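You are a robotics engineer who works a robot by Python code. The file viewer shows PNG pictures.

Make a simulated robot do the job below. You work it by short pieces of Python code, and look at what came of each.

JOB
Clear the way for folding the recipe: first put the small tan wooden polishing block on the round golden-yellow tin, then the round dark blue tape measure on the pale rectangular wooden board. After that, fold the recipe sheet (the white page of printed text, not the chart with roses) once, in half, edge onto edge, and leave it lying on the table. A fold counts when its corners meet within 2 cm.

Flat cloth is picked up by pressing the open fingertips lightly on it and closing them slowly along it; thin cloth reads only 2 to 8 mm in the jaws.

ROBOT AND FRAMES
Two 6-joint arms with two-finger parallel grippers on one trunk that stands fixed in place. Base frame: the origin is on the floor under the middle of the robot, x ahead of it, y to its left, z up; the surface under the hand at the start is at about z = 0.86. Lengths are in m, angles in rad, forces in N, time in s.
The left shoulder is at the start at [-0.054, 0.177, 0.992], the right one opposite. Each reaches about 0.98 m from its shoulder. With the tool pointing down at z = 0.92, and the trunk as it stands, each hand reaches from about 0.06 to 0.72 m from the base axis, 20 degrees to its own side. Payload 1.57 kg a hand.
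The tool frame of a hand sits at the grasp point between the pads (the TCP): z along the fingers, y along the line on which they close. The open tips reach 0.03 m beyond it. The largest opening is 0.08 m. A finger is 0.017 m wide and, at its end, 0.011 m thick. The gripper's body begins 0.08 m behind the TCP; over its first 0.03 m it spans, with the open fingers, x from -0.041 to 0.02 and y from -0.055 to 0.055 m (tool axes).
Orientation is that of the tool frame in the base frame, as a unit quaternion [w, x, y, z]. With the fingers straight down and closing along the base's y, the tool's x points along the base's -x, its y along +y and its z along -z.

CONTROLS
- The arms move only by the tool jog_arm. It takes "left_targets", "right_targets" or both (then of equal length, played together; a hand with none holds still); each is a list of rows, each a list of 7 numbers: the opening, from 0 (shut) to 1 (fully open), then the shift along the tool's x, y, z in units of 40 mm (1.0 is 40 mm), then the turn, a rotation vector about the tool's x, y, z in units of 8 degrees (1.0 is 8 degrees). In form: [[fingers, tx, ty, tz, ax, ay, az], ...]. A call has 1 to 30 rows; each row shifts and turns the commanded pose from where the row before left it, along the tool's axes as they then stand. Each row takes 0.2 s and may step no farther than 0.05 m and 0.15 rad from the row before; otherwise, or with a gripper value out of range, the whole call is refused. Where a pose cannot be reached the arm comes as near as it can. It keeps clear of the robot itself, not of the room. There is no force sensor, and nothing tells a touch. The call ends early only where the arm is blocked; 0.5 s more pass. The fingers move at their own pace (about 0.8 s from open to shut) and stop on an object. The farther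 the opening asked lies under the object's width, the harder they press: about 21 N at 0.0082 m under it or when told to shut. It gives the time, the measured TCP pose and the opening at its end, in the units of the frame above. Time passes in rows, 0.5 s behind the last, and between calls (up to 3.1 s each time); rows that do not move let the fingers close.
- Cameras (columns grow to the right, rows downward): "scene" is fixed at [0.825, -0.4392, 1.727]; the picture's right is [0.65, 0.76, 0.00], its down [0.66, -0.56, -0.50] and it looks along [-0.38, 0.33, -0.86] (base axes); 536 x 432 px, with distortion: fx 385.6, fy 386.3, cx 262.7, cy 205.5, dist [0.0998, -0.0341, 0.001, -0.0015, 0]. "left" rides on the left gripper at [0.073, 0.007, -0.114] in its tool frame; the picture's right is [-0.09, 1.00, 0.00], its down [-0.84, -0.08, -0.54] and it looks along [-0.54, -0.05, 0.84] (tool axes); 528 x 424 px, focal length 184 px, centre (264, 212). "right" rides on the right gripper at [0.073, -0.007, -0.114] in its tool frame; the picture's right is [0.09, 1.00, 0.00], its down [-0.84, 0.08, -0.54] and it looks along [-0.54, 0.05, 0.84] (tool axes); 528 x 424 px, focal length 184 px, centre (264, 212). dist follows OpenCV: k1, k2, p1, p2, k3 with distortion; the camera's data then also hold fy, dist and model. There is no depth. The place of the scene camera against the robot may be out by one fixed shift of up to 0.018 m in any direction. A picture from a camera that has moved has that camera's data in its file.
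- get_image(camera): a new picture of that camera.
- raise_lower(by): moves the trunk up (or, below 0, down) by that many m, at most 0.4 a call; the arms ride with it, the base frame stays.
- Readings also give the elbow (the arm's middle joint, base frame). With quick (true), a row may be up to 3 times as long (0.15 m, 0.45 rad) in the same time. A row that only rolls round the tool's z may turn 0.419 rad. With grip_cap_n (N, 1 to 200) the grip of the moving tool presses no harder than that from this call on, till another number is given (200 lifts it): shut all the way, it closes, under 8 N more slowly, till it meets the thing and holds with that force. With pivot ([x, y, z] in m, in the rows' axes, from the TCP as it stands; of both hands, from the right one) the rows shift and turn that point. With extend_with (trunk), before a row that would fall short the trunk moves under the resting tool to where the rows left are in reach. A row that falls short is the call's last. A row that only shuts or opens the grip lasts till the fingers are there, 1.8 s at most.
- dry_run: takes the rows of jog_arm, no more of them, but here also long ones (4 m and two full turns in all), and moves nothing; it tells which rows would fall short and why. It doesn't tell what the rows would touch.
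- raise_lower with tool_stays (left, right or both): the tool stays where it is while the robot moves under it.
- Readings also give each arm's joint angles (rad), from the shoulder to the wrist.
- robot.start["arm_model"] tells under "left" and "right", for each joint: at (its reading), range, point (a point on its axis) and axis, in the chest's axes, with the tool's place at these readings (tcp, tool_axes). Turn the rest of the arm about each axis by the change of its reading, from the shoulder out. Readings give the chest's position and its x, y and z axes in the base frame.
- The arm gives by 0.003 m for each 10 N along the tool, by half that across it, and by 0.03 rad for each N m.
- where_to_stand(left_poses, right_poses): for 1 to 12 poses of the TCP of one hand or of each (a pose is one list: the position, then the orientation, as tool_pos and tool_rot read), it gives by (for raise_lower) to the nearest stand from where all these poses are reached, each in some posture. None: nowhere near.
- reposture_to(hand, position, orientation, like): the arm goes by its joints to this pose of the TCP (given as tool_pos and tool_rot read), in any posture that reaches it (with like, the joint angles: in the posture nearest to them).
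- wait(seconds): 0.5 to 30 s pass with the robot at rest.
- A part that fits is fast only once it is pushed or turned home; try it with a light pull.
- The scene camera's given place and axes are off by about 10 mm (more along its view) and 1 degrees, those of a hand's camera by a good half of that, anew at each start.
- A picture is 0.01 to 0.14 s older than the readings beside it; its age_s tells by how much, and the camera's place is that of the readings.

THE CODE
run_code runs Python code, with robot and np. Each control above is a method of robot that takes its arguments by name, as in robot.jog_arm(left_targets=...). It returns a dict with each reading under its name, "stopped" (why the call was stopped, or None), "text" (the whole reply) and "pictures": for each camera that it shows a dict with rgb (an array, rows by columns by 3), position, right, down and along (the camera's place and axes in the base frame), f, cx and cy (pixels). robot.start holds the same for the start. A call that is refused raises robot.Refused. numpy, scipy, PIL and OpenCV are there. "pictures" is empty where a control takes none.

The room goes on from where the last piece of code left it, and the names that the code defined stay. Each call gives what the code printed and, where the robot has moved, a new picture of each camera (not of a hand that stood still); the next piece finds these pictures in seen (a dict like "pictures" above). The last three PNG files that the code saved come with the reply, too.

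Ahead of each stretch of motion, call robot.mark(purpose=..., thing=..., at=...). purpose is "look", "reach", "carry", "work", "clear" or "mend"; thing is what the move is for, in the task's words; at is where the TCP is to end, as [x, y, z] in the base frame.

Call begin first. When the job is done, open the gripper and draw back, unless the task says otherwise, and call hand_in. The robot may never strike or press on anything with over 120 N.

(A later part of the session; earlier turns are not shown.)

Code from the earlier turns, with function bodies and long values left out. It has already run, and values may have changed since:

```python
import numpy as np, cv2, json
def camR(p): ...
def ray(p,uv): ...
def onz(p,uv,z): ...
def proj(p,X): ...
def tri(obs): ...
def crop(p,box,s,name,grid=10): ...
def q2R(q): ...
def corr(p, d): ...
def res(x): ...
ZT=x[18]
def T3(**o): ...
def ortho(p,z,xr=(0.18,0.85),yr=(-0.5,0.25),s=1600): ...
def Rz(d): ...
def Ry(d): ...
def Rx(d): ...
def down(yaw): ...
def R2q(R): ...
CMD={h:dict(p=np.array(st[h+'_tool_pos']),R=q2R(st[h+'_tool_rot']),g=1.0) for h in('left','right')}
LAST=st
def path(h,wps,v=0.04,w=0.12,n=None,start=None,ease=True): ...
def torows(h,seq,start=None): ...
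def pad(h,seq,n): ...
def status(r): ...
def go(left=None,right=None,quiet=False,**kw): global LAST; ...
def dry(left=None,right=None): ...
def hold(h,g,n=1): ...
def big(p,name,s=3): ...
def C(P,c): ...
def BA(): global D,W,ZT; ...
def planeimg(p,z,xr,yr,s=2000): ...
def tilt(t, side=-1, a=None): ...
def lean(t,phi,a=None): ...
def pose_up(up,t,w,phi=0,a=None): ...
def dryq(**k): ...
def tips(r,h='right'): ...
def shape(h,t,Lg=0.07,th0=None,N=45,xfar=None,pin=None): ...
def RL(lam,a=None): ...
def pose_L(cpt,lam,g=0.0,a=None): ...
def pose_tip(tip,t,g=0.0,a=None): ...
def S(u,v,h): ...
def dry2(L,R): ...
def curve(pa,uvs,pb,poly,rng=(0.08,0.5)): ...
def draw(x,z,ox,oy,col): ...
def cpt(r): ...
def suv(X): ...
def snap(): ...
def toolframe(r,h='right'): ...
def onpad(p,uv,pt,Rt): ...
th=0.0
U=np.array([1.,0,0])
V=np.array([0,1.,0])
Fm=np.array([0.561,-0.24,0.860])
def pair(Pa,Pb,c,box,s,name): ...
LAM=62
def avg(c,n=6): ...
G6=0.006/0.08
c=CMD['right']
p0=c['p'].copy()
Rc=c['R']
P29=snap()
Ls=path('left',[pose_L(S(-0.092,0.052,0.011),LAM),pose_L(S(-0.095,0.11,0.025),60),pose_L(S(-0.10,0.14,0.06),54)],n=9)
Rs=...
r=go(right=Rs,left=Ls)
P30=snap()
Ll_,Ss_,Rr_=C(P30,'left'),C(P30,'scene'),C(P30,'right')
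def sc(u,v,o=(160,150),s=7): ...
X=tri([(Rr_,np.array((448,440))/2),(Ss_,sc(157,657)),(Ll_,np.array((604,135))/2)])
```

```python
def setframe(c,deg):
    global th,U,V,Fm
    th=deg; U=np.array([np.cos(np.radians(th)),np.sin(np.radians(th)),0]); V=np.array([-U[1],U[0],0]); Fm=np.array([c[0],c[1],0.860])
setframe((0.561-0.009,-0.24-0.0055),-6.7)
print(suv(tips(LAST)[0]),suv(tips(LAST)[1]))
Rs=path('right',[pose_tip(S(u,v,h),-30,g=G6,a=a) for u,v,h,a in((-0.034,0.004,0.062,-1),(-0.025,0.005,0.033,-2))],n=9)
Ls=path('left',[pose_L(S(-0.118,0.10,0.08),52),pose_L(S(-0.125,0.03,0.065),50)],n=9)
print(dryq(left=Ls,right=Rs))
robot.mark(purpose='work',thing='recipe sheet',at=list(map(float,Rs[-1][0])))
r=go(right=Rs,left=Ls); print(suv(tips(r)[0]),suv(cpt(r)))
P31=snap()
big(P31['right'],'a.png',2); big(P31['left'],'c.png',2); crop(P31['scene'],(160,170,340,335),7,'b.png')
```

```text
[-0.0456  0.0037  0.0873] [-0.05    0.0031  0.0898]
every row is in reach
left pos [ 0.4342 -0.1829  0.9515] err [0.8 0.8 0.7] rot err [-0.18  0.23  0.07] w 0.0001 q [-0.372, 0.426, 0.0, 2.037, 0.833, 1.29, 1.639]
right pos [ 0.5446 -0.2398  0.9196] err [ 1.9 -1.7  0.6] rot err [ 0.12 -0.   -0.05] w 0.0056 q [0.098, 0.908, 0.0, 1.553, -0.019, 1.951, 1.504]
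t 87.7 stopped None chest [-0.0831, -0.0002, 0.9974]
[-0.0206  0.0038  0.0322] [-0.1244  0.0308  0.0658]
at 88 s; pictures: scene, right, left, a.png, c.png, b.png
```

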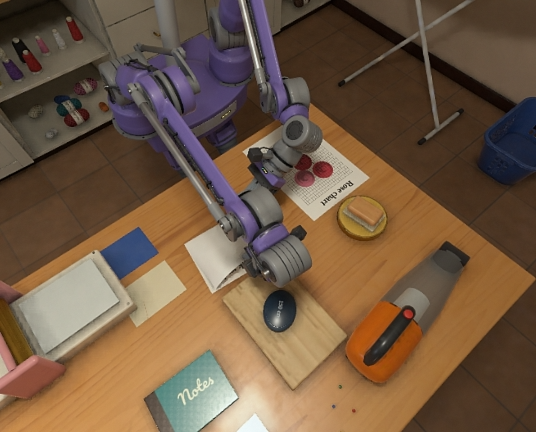

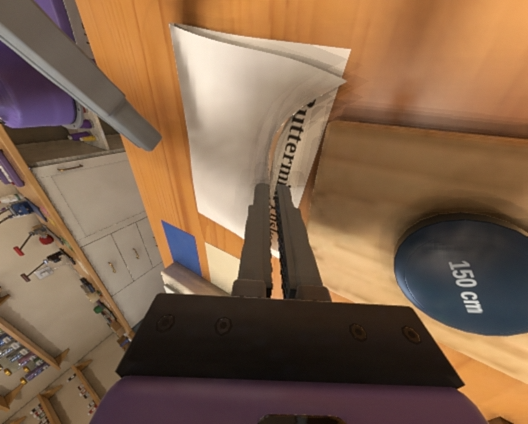

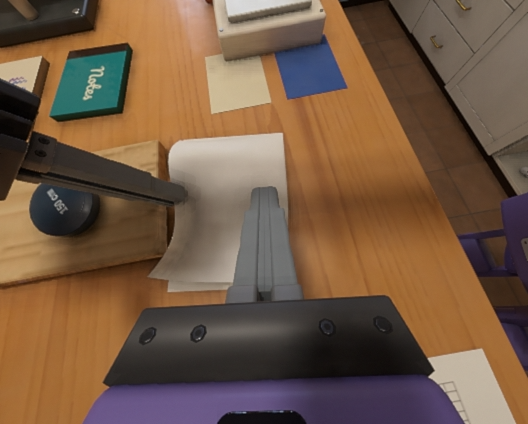

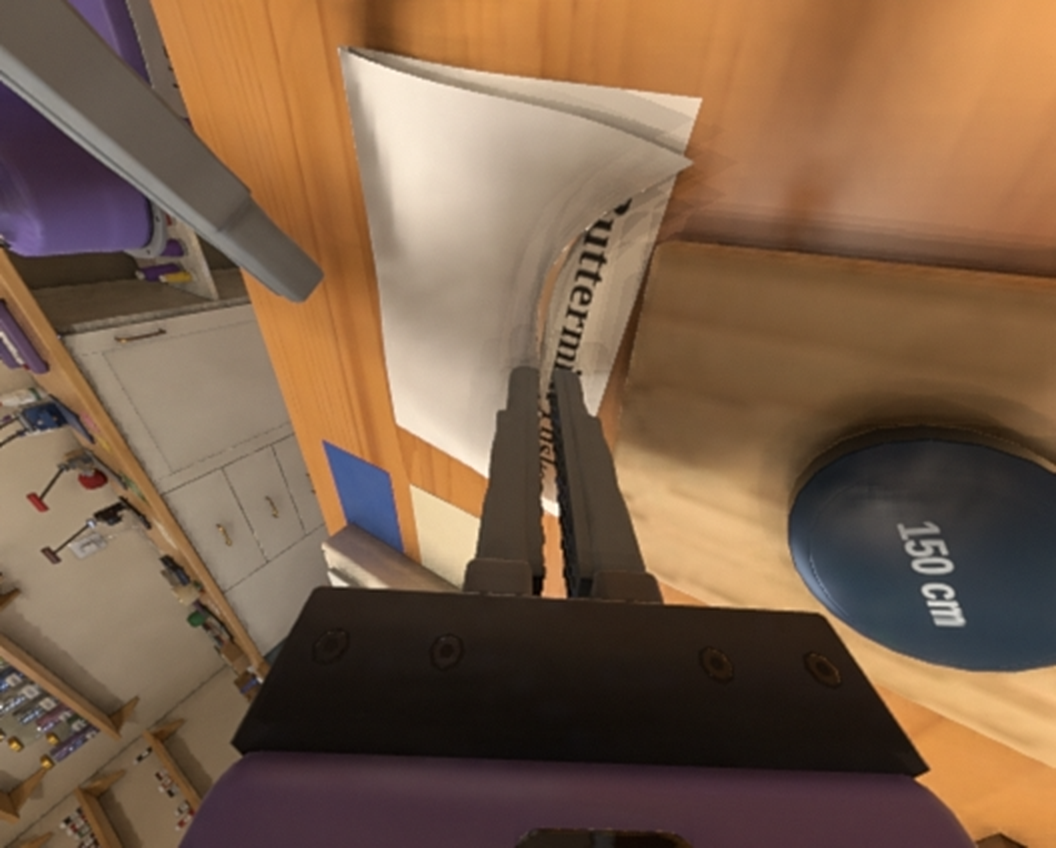

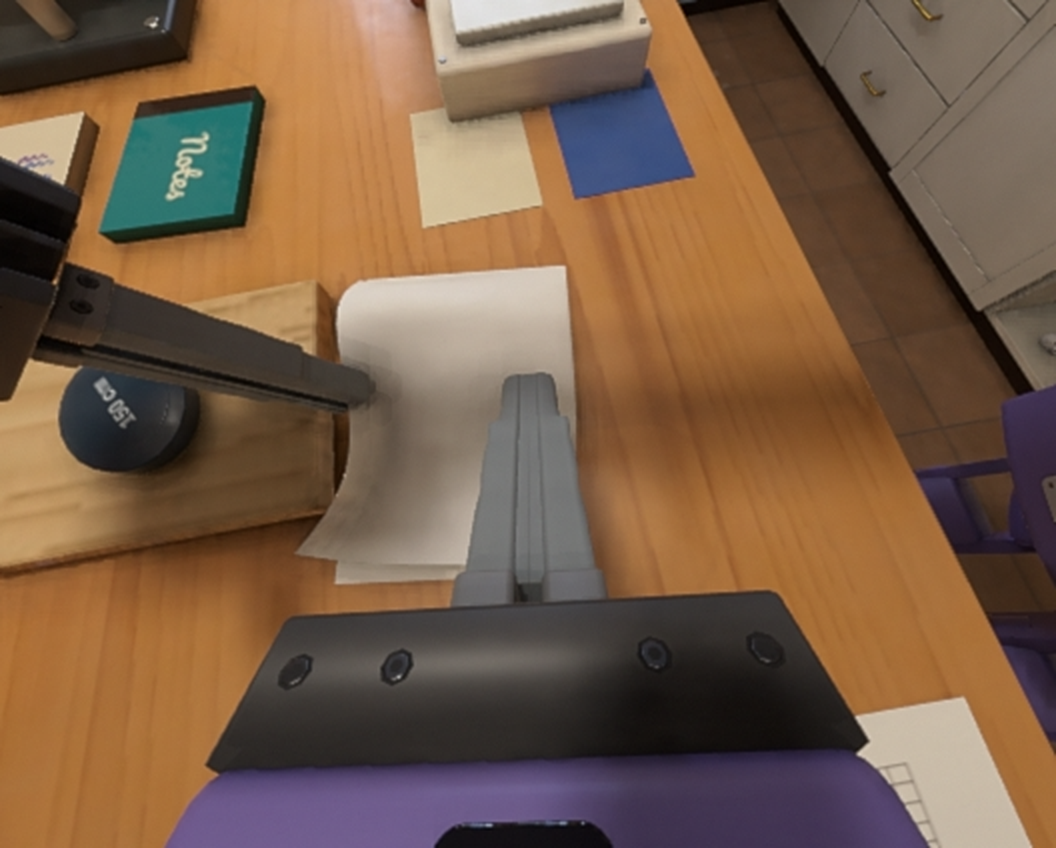

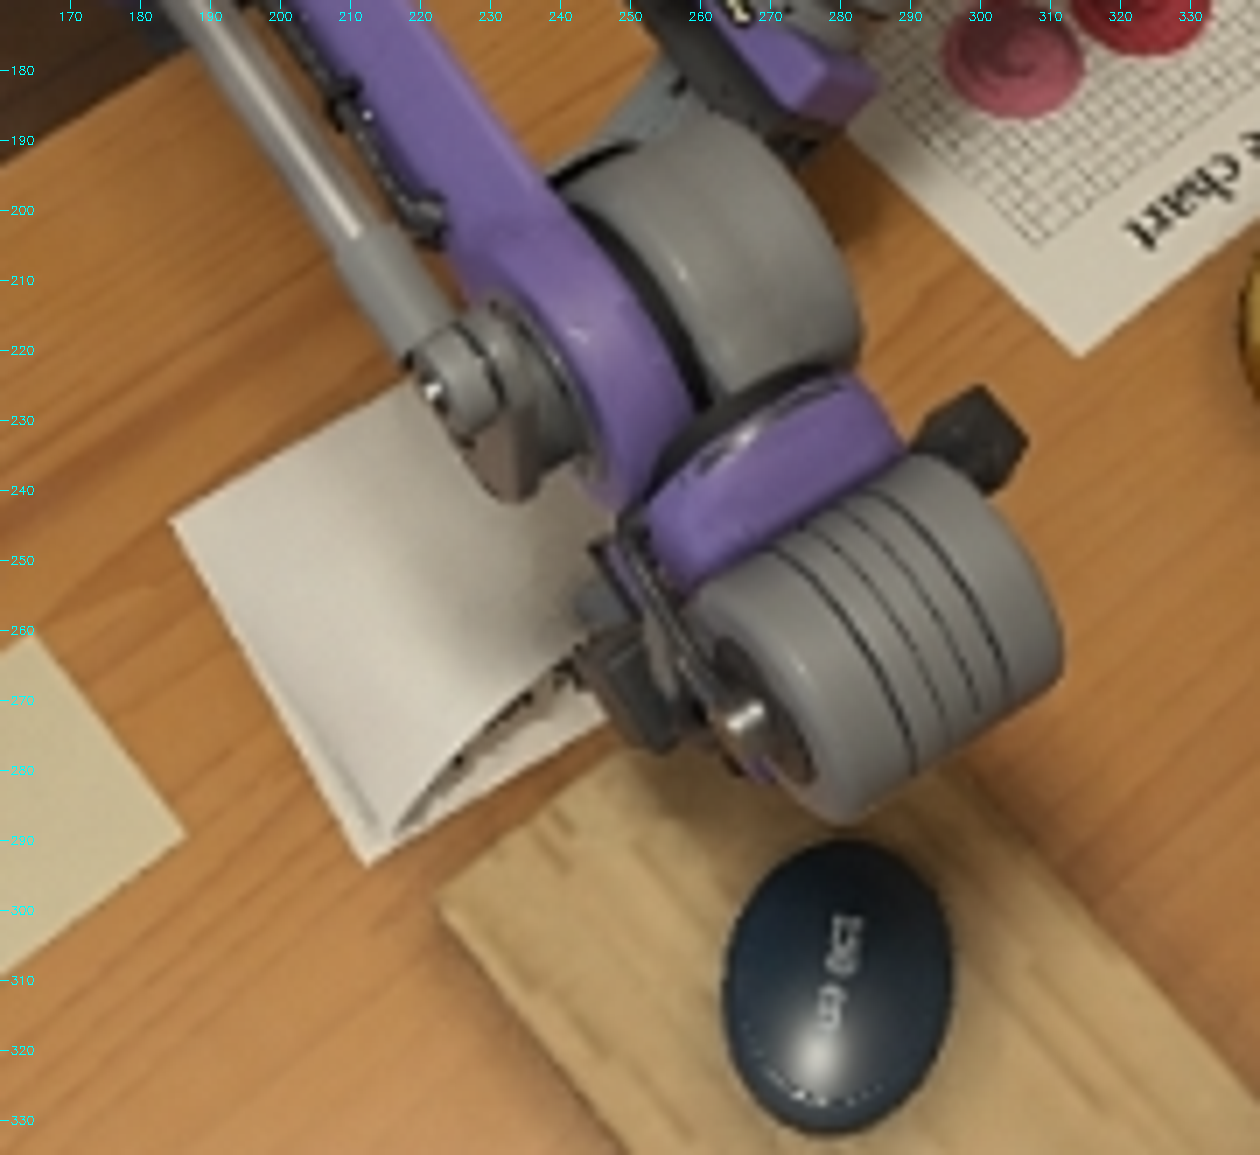

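```python
Ll_,Ss_,Rr_=C(P31,'left'),C(P31,'scene'),C(P31,'right')
def sc(u,v,o=(160,170),s=7): return np.array([u,v])/s+o
print('FL',suv(onz(Rr_,np.array((702,98))/2,ZT)),suv(onz(Ll_,np.array((335,584))/2,ZT)),'FR',suv(onz(Ss_,sc(367,866),ZT)))
X=tri([(Rr_,np.array((693,163))/2),(Ll_,np.array((297,552))/2)]); print('NL',suv(X[0]),X[1])
X=tri([(Ss_,sc(388,838)),(Ll_,np.array((338,305))/2)]); print('NR?',suv(X[0]),X[1])
for h in(0.005,0.015,0.025): print(h,'NR',suv(onz(Ss_,sc(388,838),ZT+h)),'foldL',suv(onz(Rr_,np.array((340,48))/2,ZT+h)))
X=tri([(Rr_,np.array((395,422))/2),(Ss_,sc(169,520)),(Ll_,np.array((566,266))/2)]); print('foldR',suv(X[0]),X[1])
print('tips',suv(tips(LAST)[0]),suv(tips(LAST)[1]))
crop(P31['left'],(140,120,310,305),7,'a.png'); crop(P31['scene'],(175,230,255,305),12,'b.png'); crop(P31['right'],(160,10,370,270),5,'c.png')
```

```text
FL [-0.0016  0.109  -0.0003] [-0.0023  0.1073 -0.0003] FR [-0.0053 -0.102  -0.0003]
NL [0.0068 0.0896 0.0233] [array([-0.8,  2.1]), array([-0.2,  1.1])]
NR? [ 0.002  -0.0841  0.0103] [array([4.9, 0.8]), array([ 4.8, -6.4])]
0.005 NR [-0.0079 -0.092   0.0047] foldL [-0.1677  0.1136  0.0047]
0.015 NR [-0.0043 -0.0928  0.0147] foldL [-0.155   0.1116  0.0147]
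0.025 NR [-0.0007 -0.0935  0.0247] foldL [-0.1423  0.1097  0.0247]
foldR [-0.1546 -0.0982 -0.0018] [array([0.4, 1.2]), array([ 0.3, -0.3]), array([0.7, 0.6])]
tips [-0.0206  0.0038  0.0322] [-0.0254  0.0034  0.035 ]
at 88 s; pictures: a.png, b.png, c.png
```

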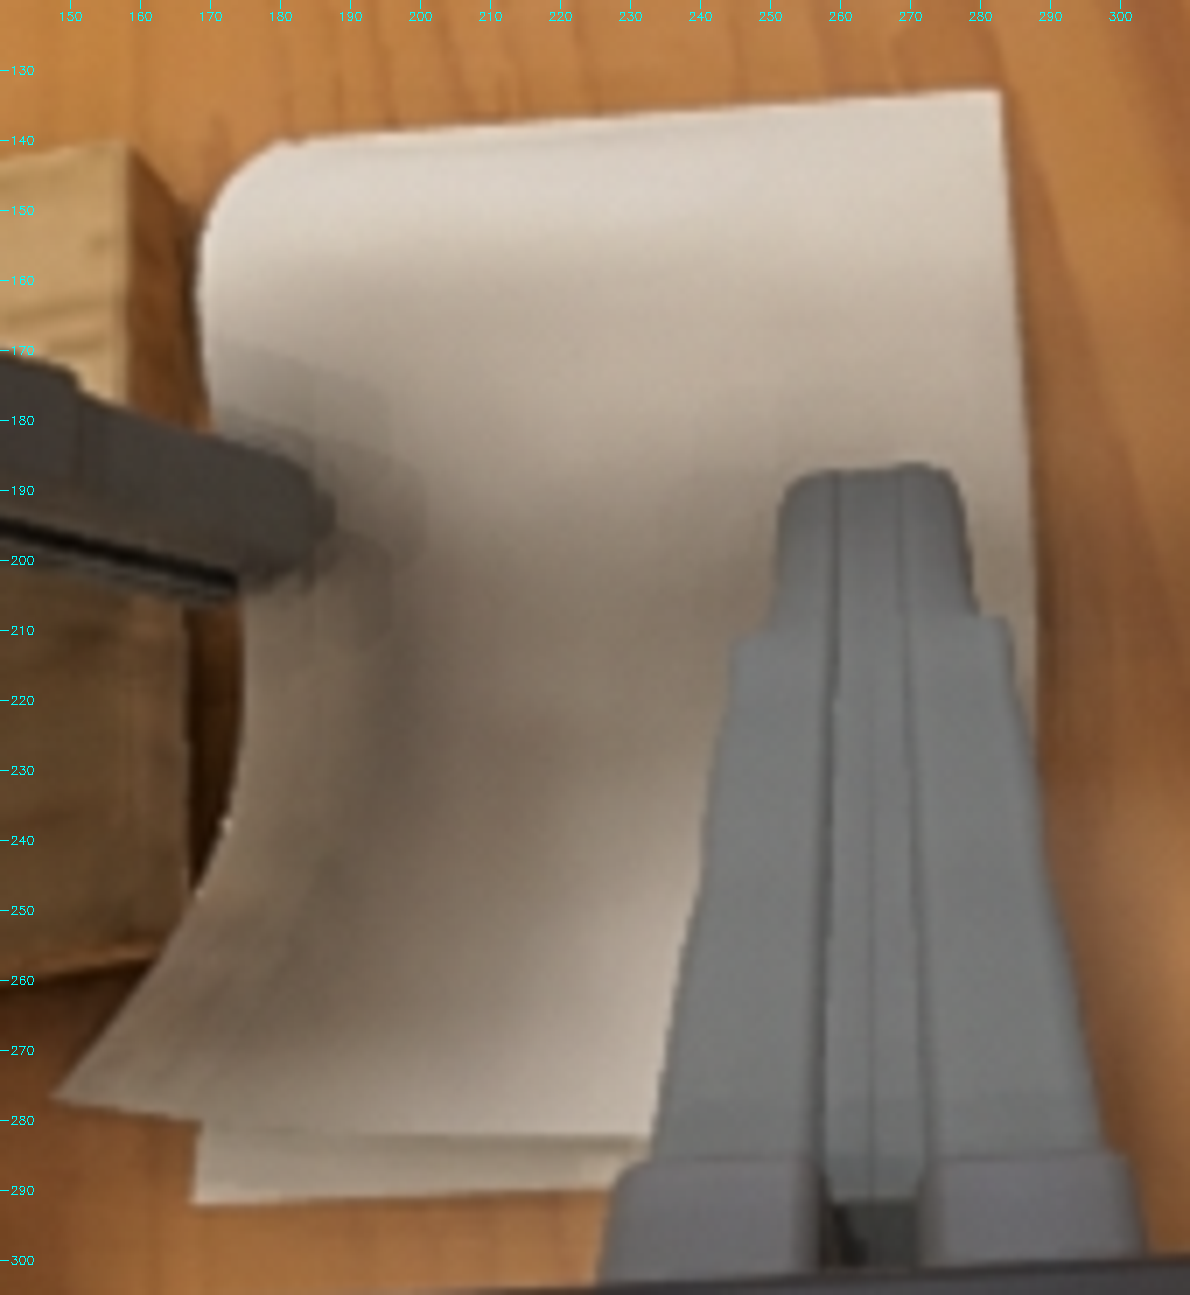

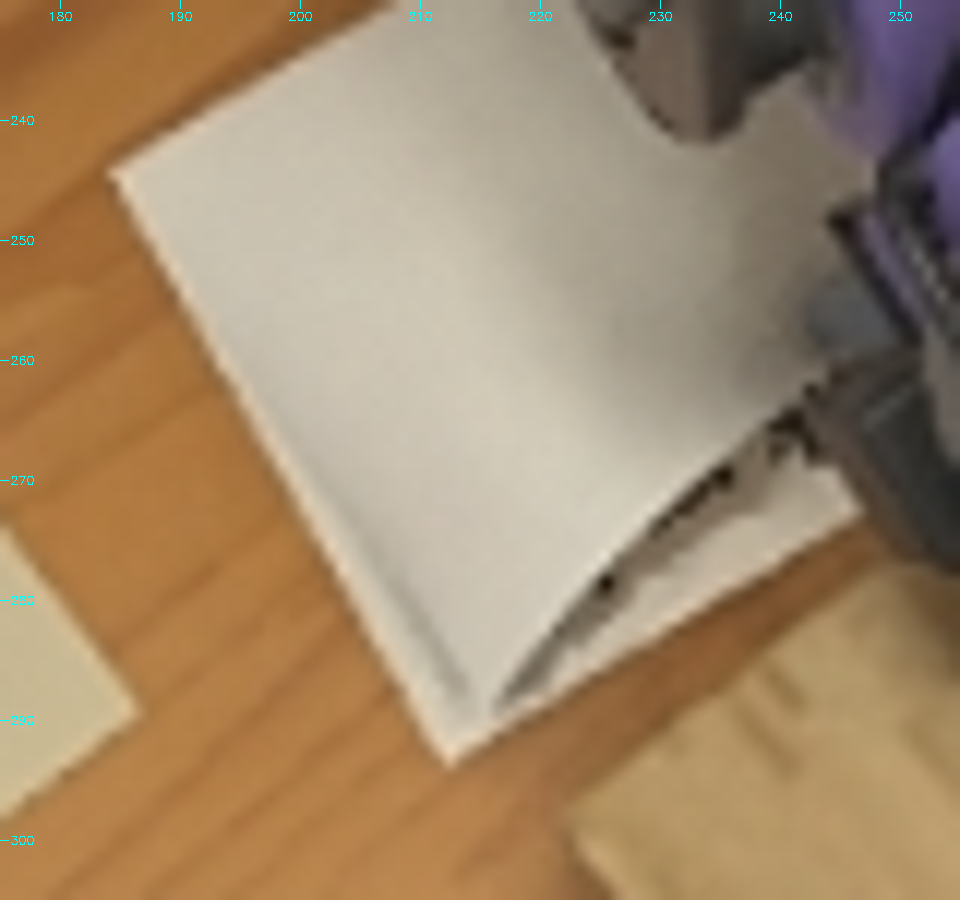

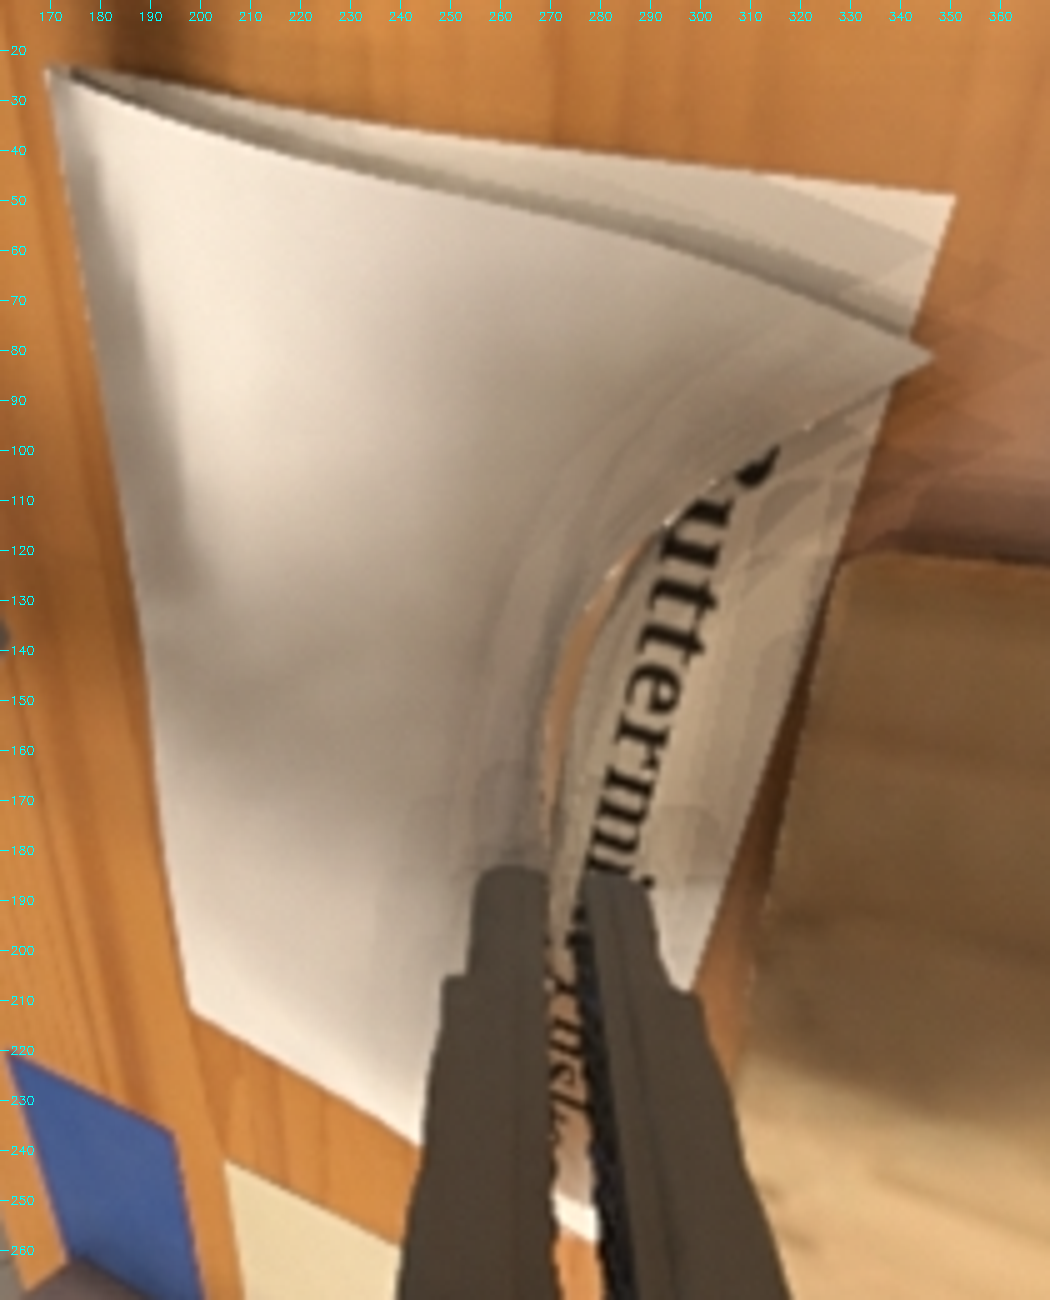

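```python
Ls=path('left',[pose_L(S(-0.139,0.022,0.025),50)],n=4); Ls+=path('left',[pose_L(S(-0.142,0.02,-0.003),50)],n=6,start=Ls[-1])
print(dryq(left=Ls))
robot.mark(purpose='work',thing='recipe sheet',at=list(map(float,Ls[-1][0])))
r=go(left=Ls); print(suv(tips(r)[0]),suv(cpt(r)))
P32=snap()
big(P32['right'],'a.png',2); big(P32['left'],'c.png',2); crop(P32['scene'],(160,170,340,335),7,'b.png')
```

```text
every row is in reach
left pos [ 0.4162 -0.1891  0.8858] err [0.9 2.6 3. ] rot err [-0.54  0.25  0.07] w 0.0001 q [-0.391, 0.52, 0.0, 2.236, 0.836, 1.274, 1.649]
right pos [ 0.5423 -0.2383  0.9197] err [-0.4 -0.2  0.7] rot err [ 0.12 -0.   -0.05] w 0.0057 q [0.098, 0.906, 0.0, 1.555, -0.019, 1.951, 1.504]
t 89.8 stopped None chest [-0.0834, 0.0002, 0.9976]
[-0.023   0.0051  0.0323] [-0.1415  0.0224  0.0002]
at 90 s; pictures: scene, left, a.png, c.png, b.png
```

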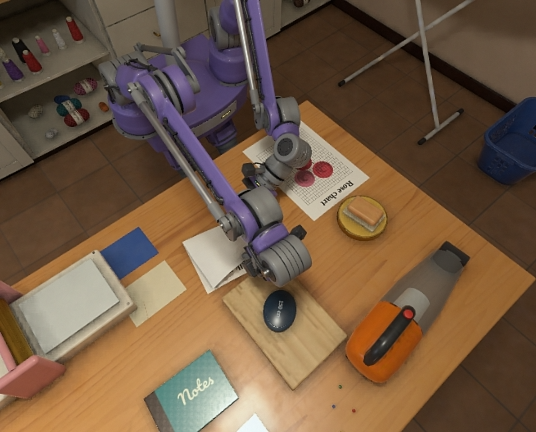

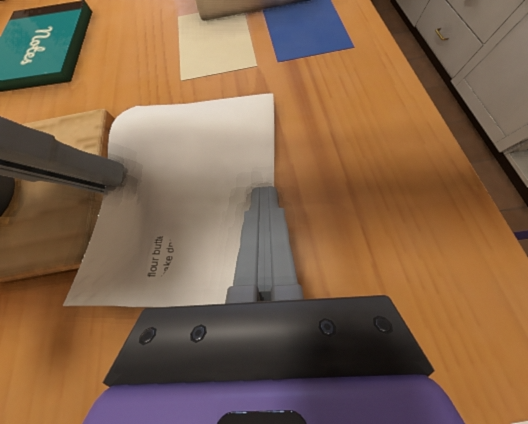

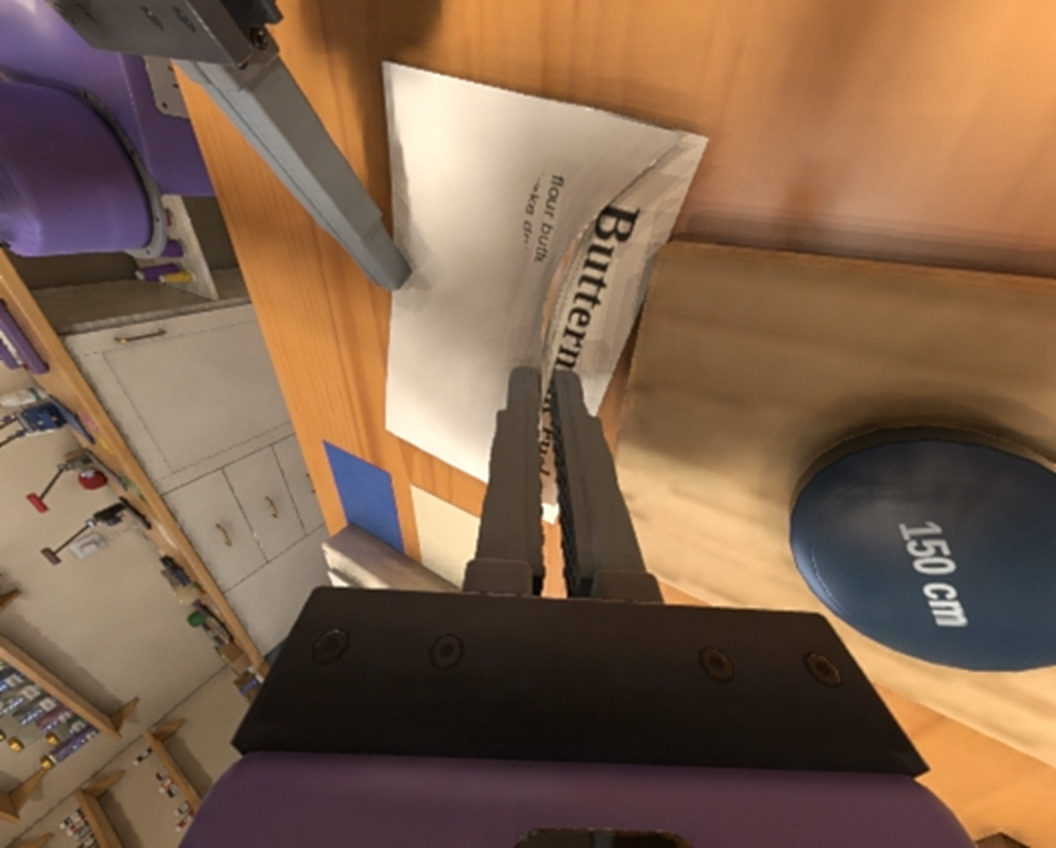

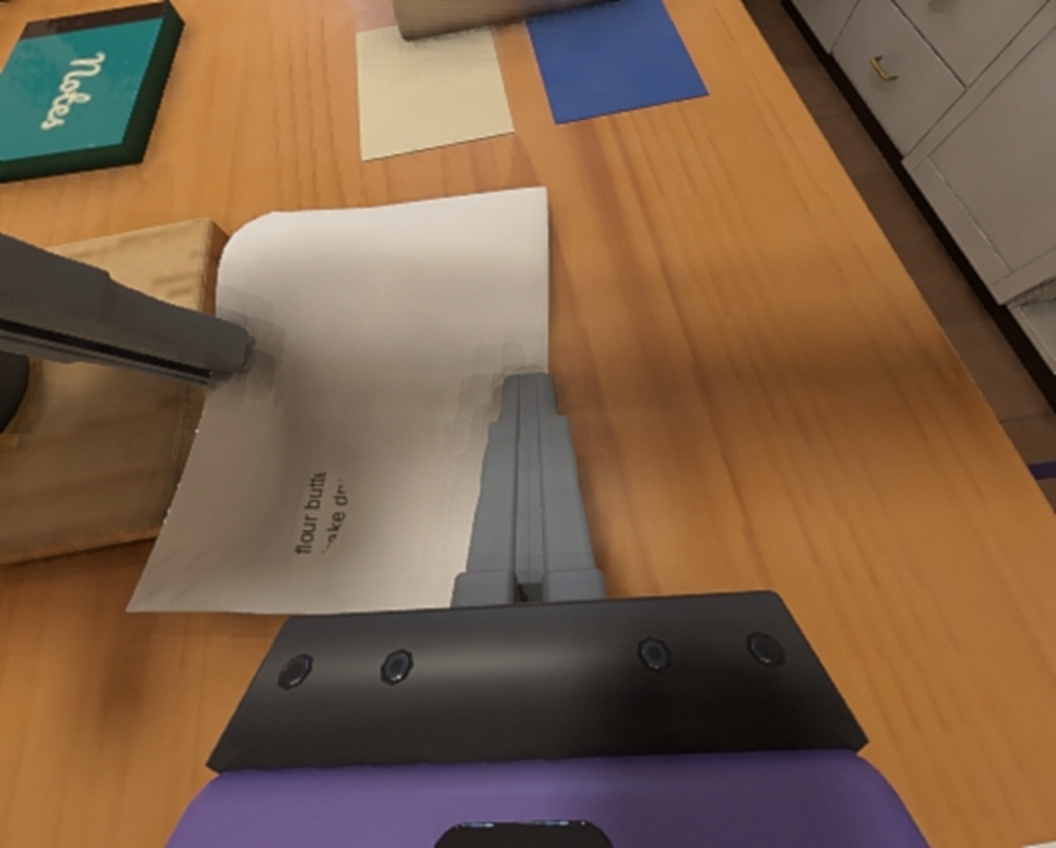

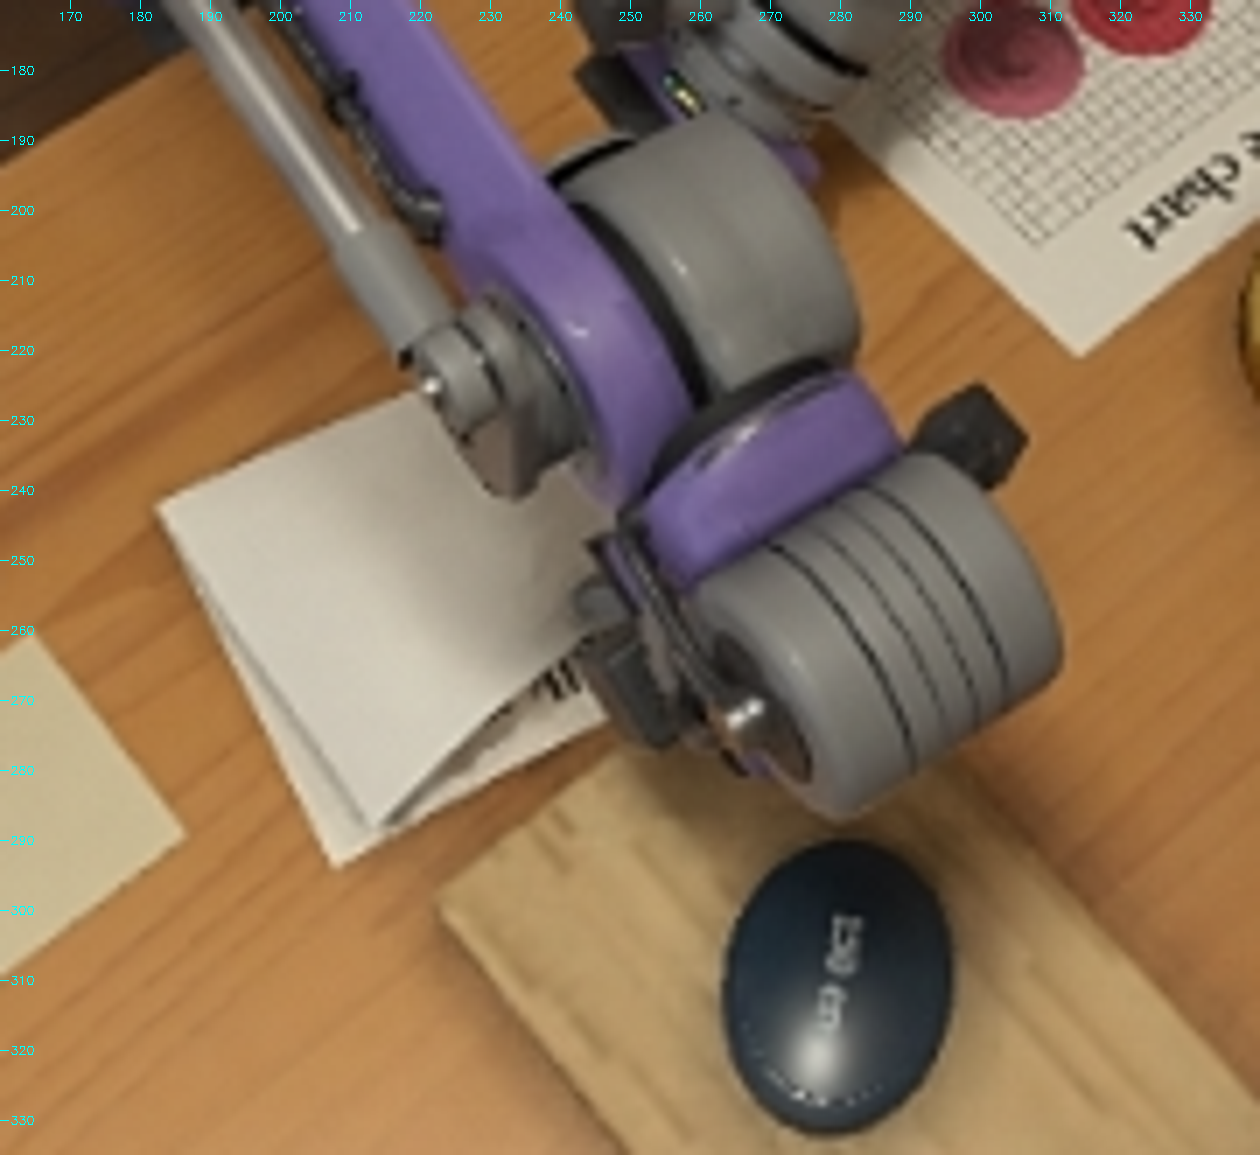

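```python
print(CMD)
P33=snap()
from PIL import Image
for k in P33:
    big(P33[k],k+'.png',2)
```

```text
{'left': {'p': array([ 0.4153, -0.1917,  0.8828]), 'R': array([[-0.075 , -0.9932, -0.0894],
       [-0.6384,  0.1167, -0.7608],
       [ 0.766 ,  0.    , -0.6428]]), 'g': 0.0}, 'right': {'p': array([ 0.5427, -0.2381,  0.919 ]), 'R': array([[ 0.0349,  0.8655, -0.4997],
       [ 0.9994, -0.0302,  0.0174],
       [ 0.    , -0.5   , -0.866 ]]), 'g': 0.075}}
at 90 s; pictures: scene.png, right.png, left.png
```

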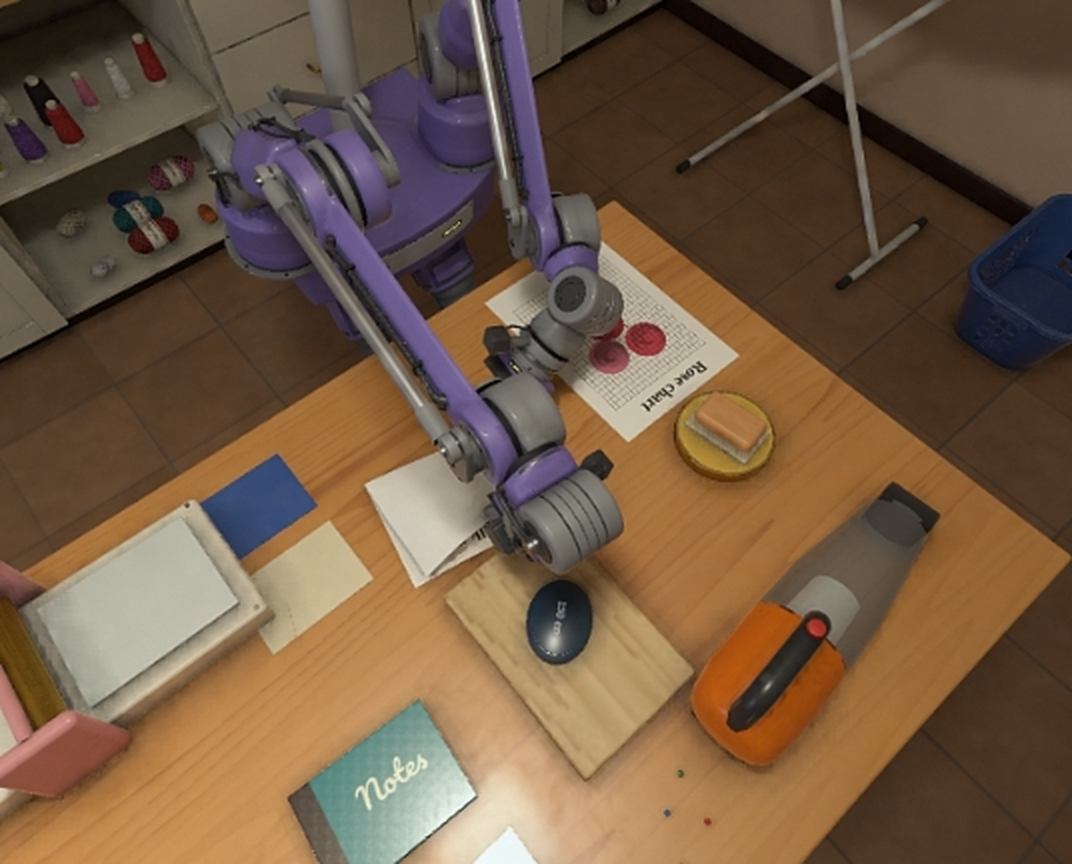

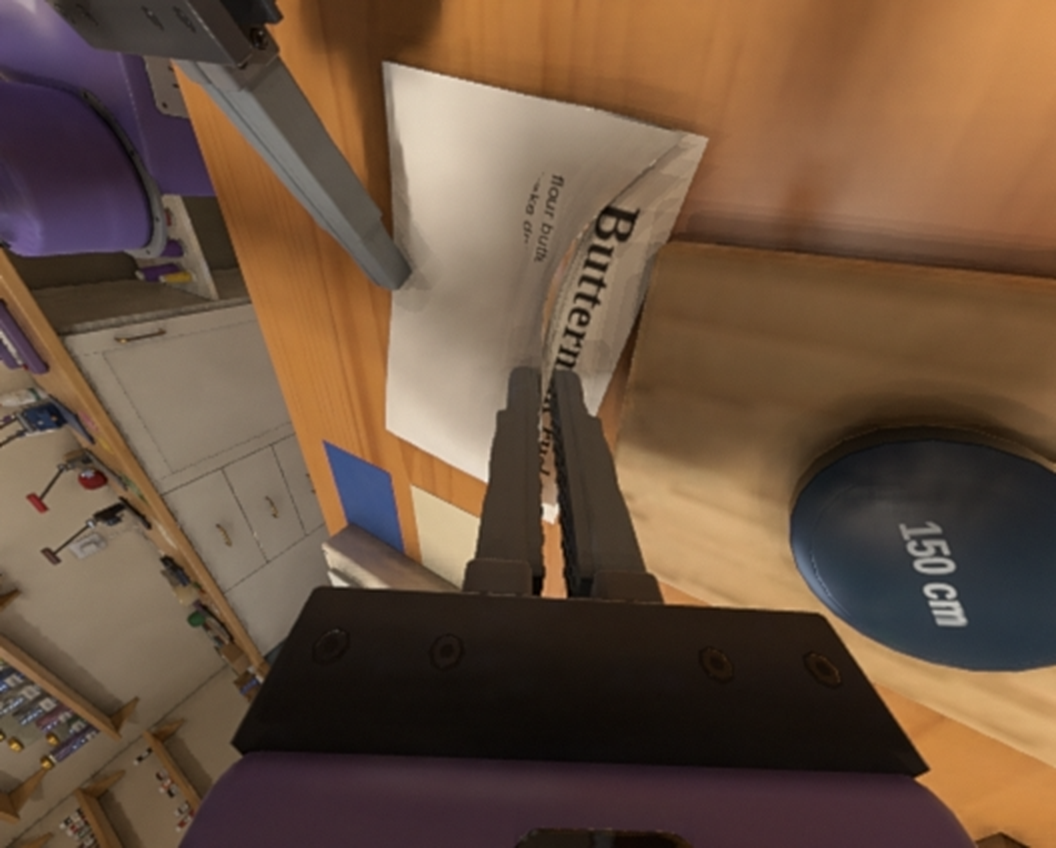

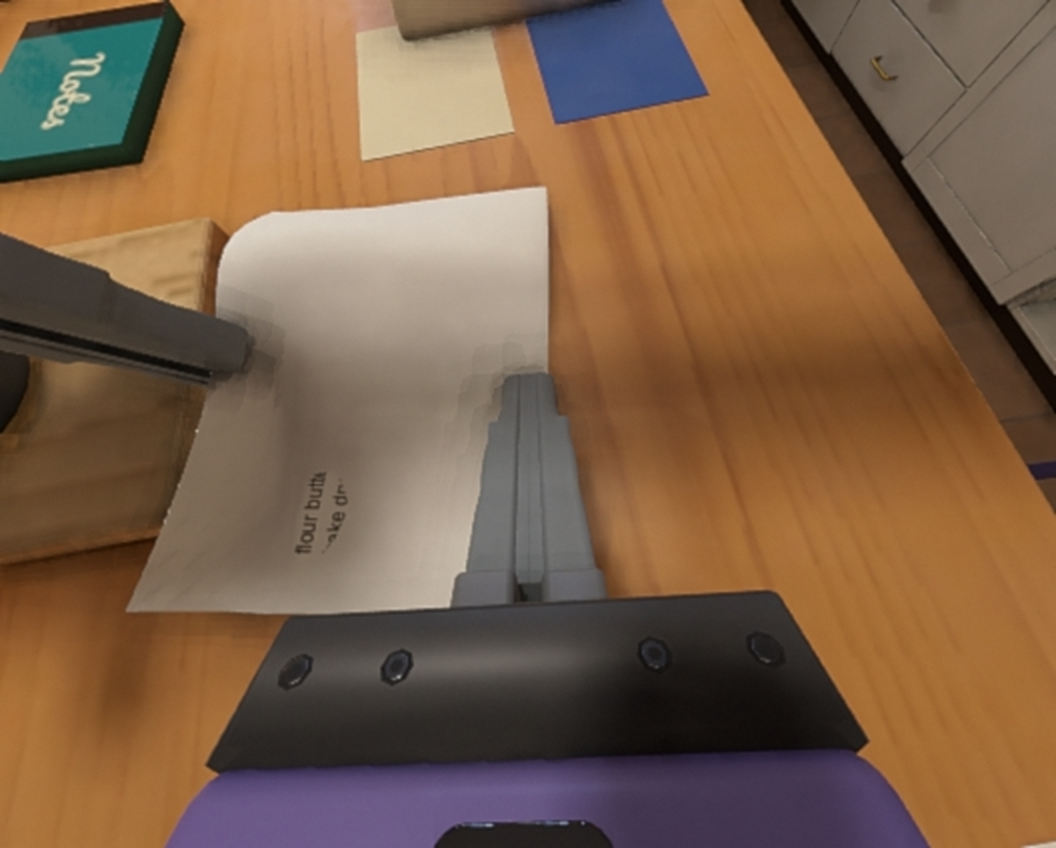

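```python
crop(P33['right'],(180,20,370,270),5,'a.png')
crop(P33['left'],(50,80,300,320),4,'b.png')
crop(P33['scene'],(170,210,270,310),9,'c.png')
print(LAST['left_tool_pos'],LAST['right_tool_pos'],suv(cpt(LAST)),[suv(t) for t in tips(LAST)])
print(Fm,U,V)
```

```text
[0.4162, -0.1891, 0.8858] [0.5423, -0.2383, 0.9197] [-0.1415  0.0224  0.0002] [array([-0.023 ,  0.0051,  0.0323]), array([-0.0279,  0.0047,  0.0351])]
[ 0.552  -0.2455  0.86  ] [ 0.9932 -0.1167  0.    ] [0.1167 0.9932 0.    ]
at 90 s; pictures: a.png, b.png, c.png
```

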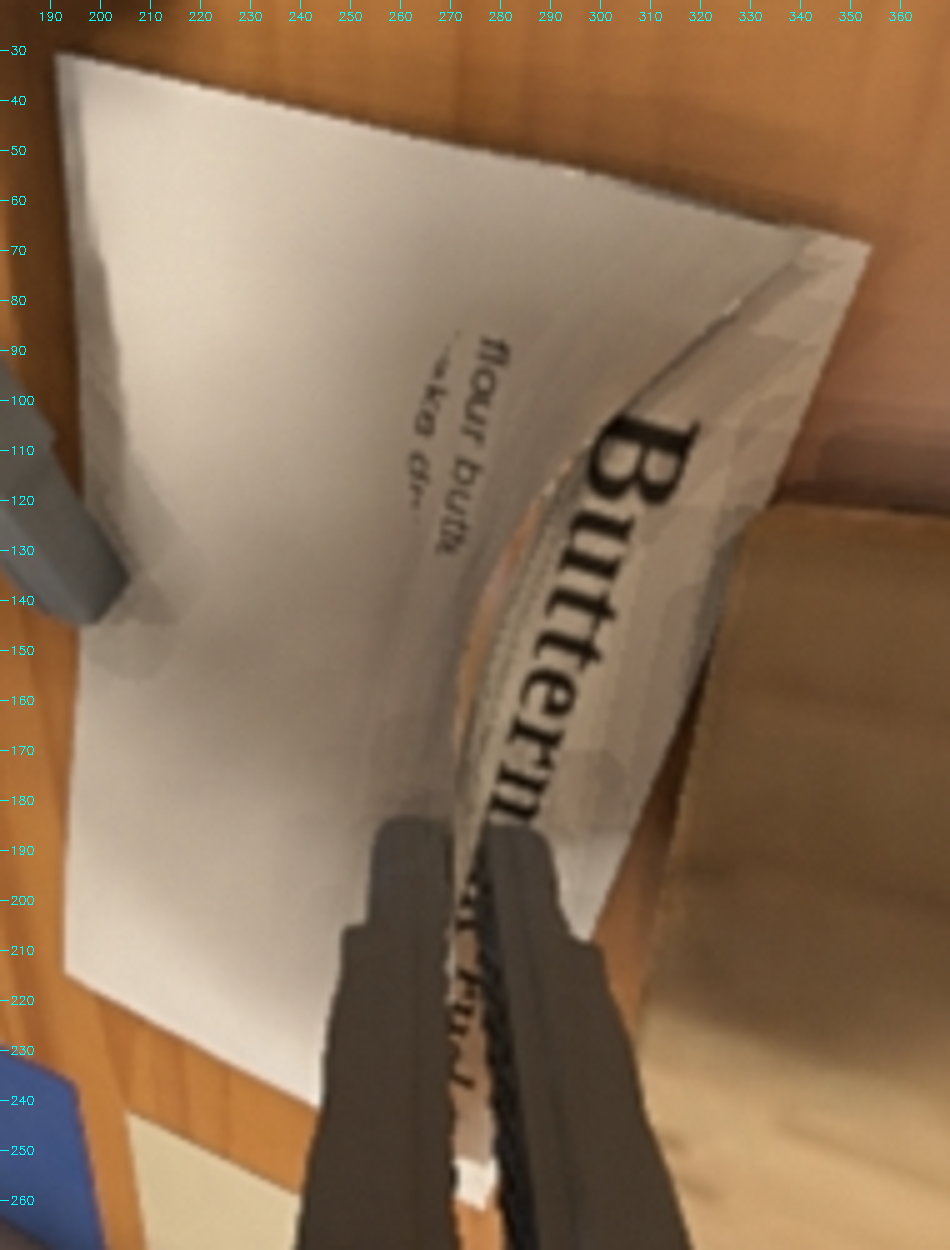

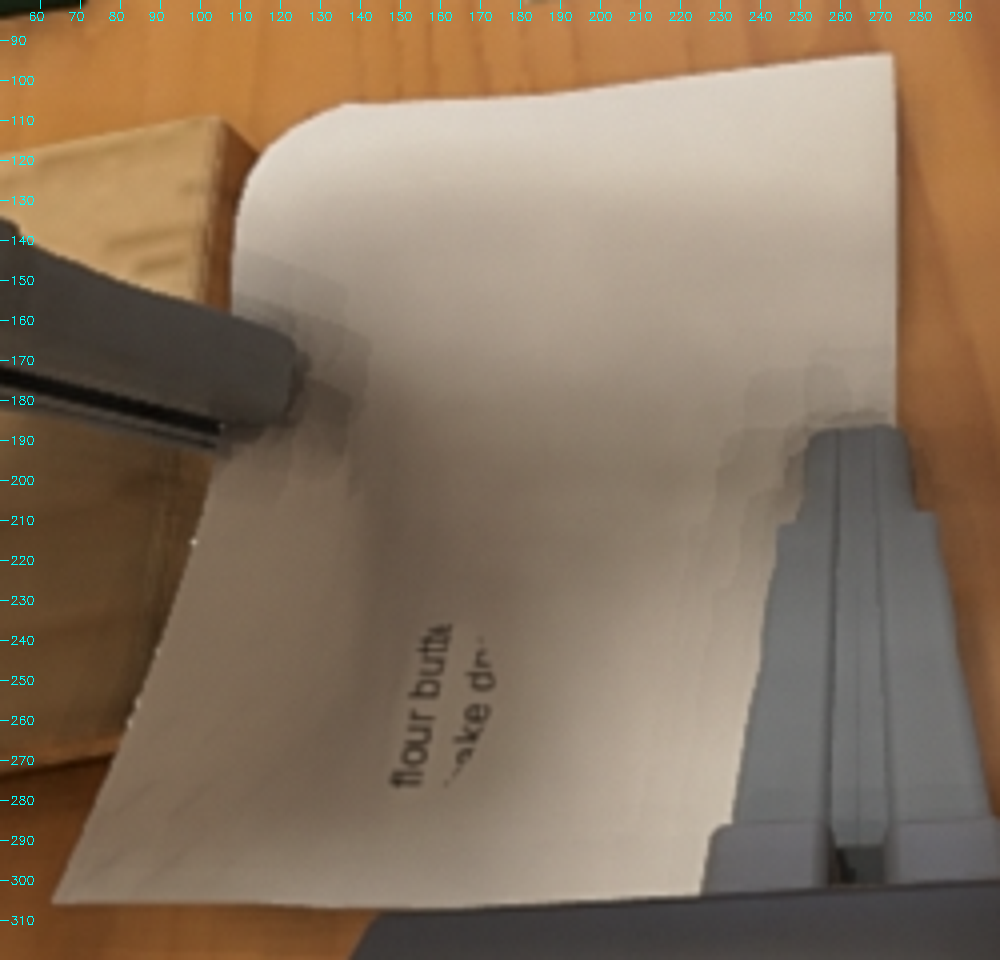

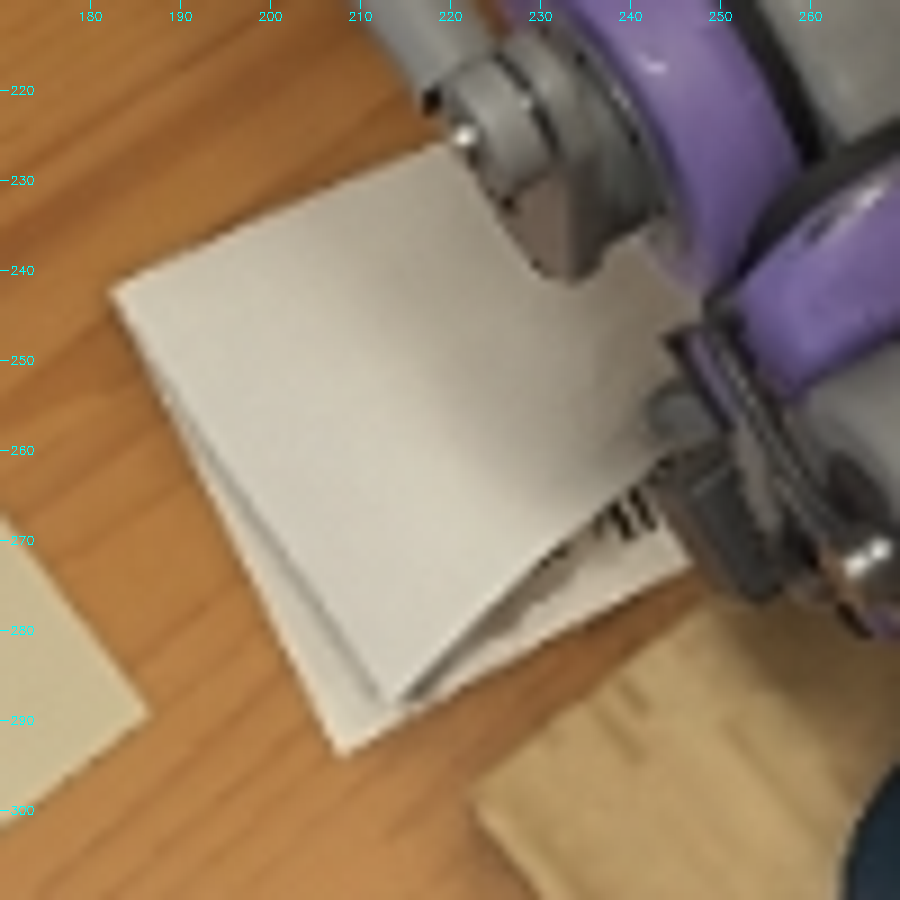

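```python
c=CMD['right']
z=c['R'][:,2]
tip0=S(-0.025,0.005,0.033)
w1=pose_tip(tip0-0.012*z,-29,0.2,a=-2)
w2=pose_tip(S(-0.02,-0.005,0.07),-15,0.2,a=-4)
seqR=hold('right',0.2,1)+path('right',[w1,w2],v=0.012,w=0.08,start=(c['p'],c['R'],0.2))
print(len(seqR))
dryq(right=seqR)
```

```text
7
at 90 s; pictures: scene
```

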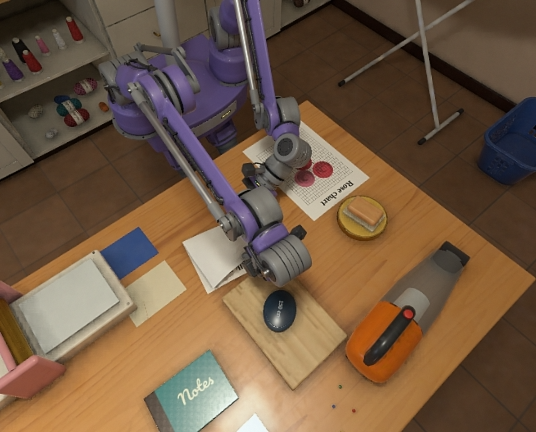

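```python
print(dryq(right=seqR))
```

```text
every row is in reach
at 90 s; pictures: scene
```

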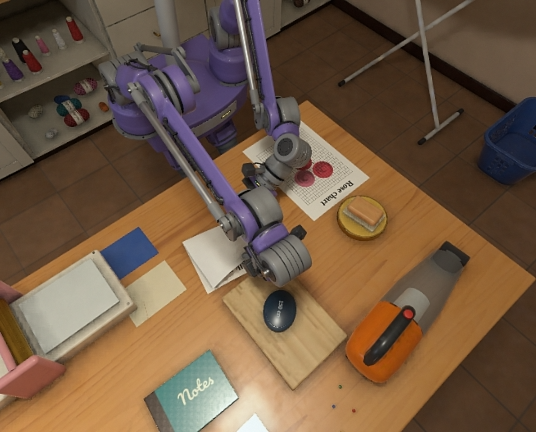

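```python
robot.mark(purpose='clear',thing='recipe sheet',at=[float(x) for x in w2[0]])
seqR=hold('right',0.2,2)+path('right',[w1,w2],v=0.012,w=0.08,start=(c['p'],c['R'],0.2))
r=go(right=seqR)
print(suv(cpt(r)),[suv(t) for t in tips(r)])
P34=snap()
big(P34['right'],'a.png',2); big(P34['left'],'b.png',2); crop(P34['scene'],(170,210,270,310),9,'c.png')
```

```text
left pos [ 0.4163 -0.189   0.8857] err [1.  2.7 2.9] rot err [-0.72  0.29  0.14] w 0.0001 q [-0.389, 0.52, 0.0, 2.236, 0.84, 1.276, 1.648]
right pos [ 0.5391 -0.2498  0.96  ] err [-0.2 -1.1  1. ] rot err [ 0.02 -0.29 -0.09] w 0.0157 q [0.124, 0.644, 0.0, 1.583, 0.005, 1.686, 1.517]
t 92.9 stopped None chest [-0.0835, 0.0001, 0.9974]
[-0.1414  0.0224  0.0001] [array([-0.0123, -0.0058,  0.069 ]), array([-0.0275, -0.0064,  0.073 ])]
at 93 s; pictures: scene, right, a.png, b.png, c.png
```

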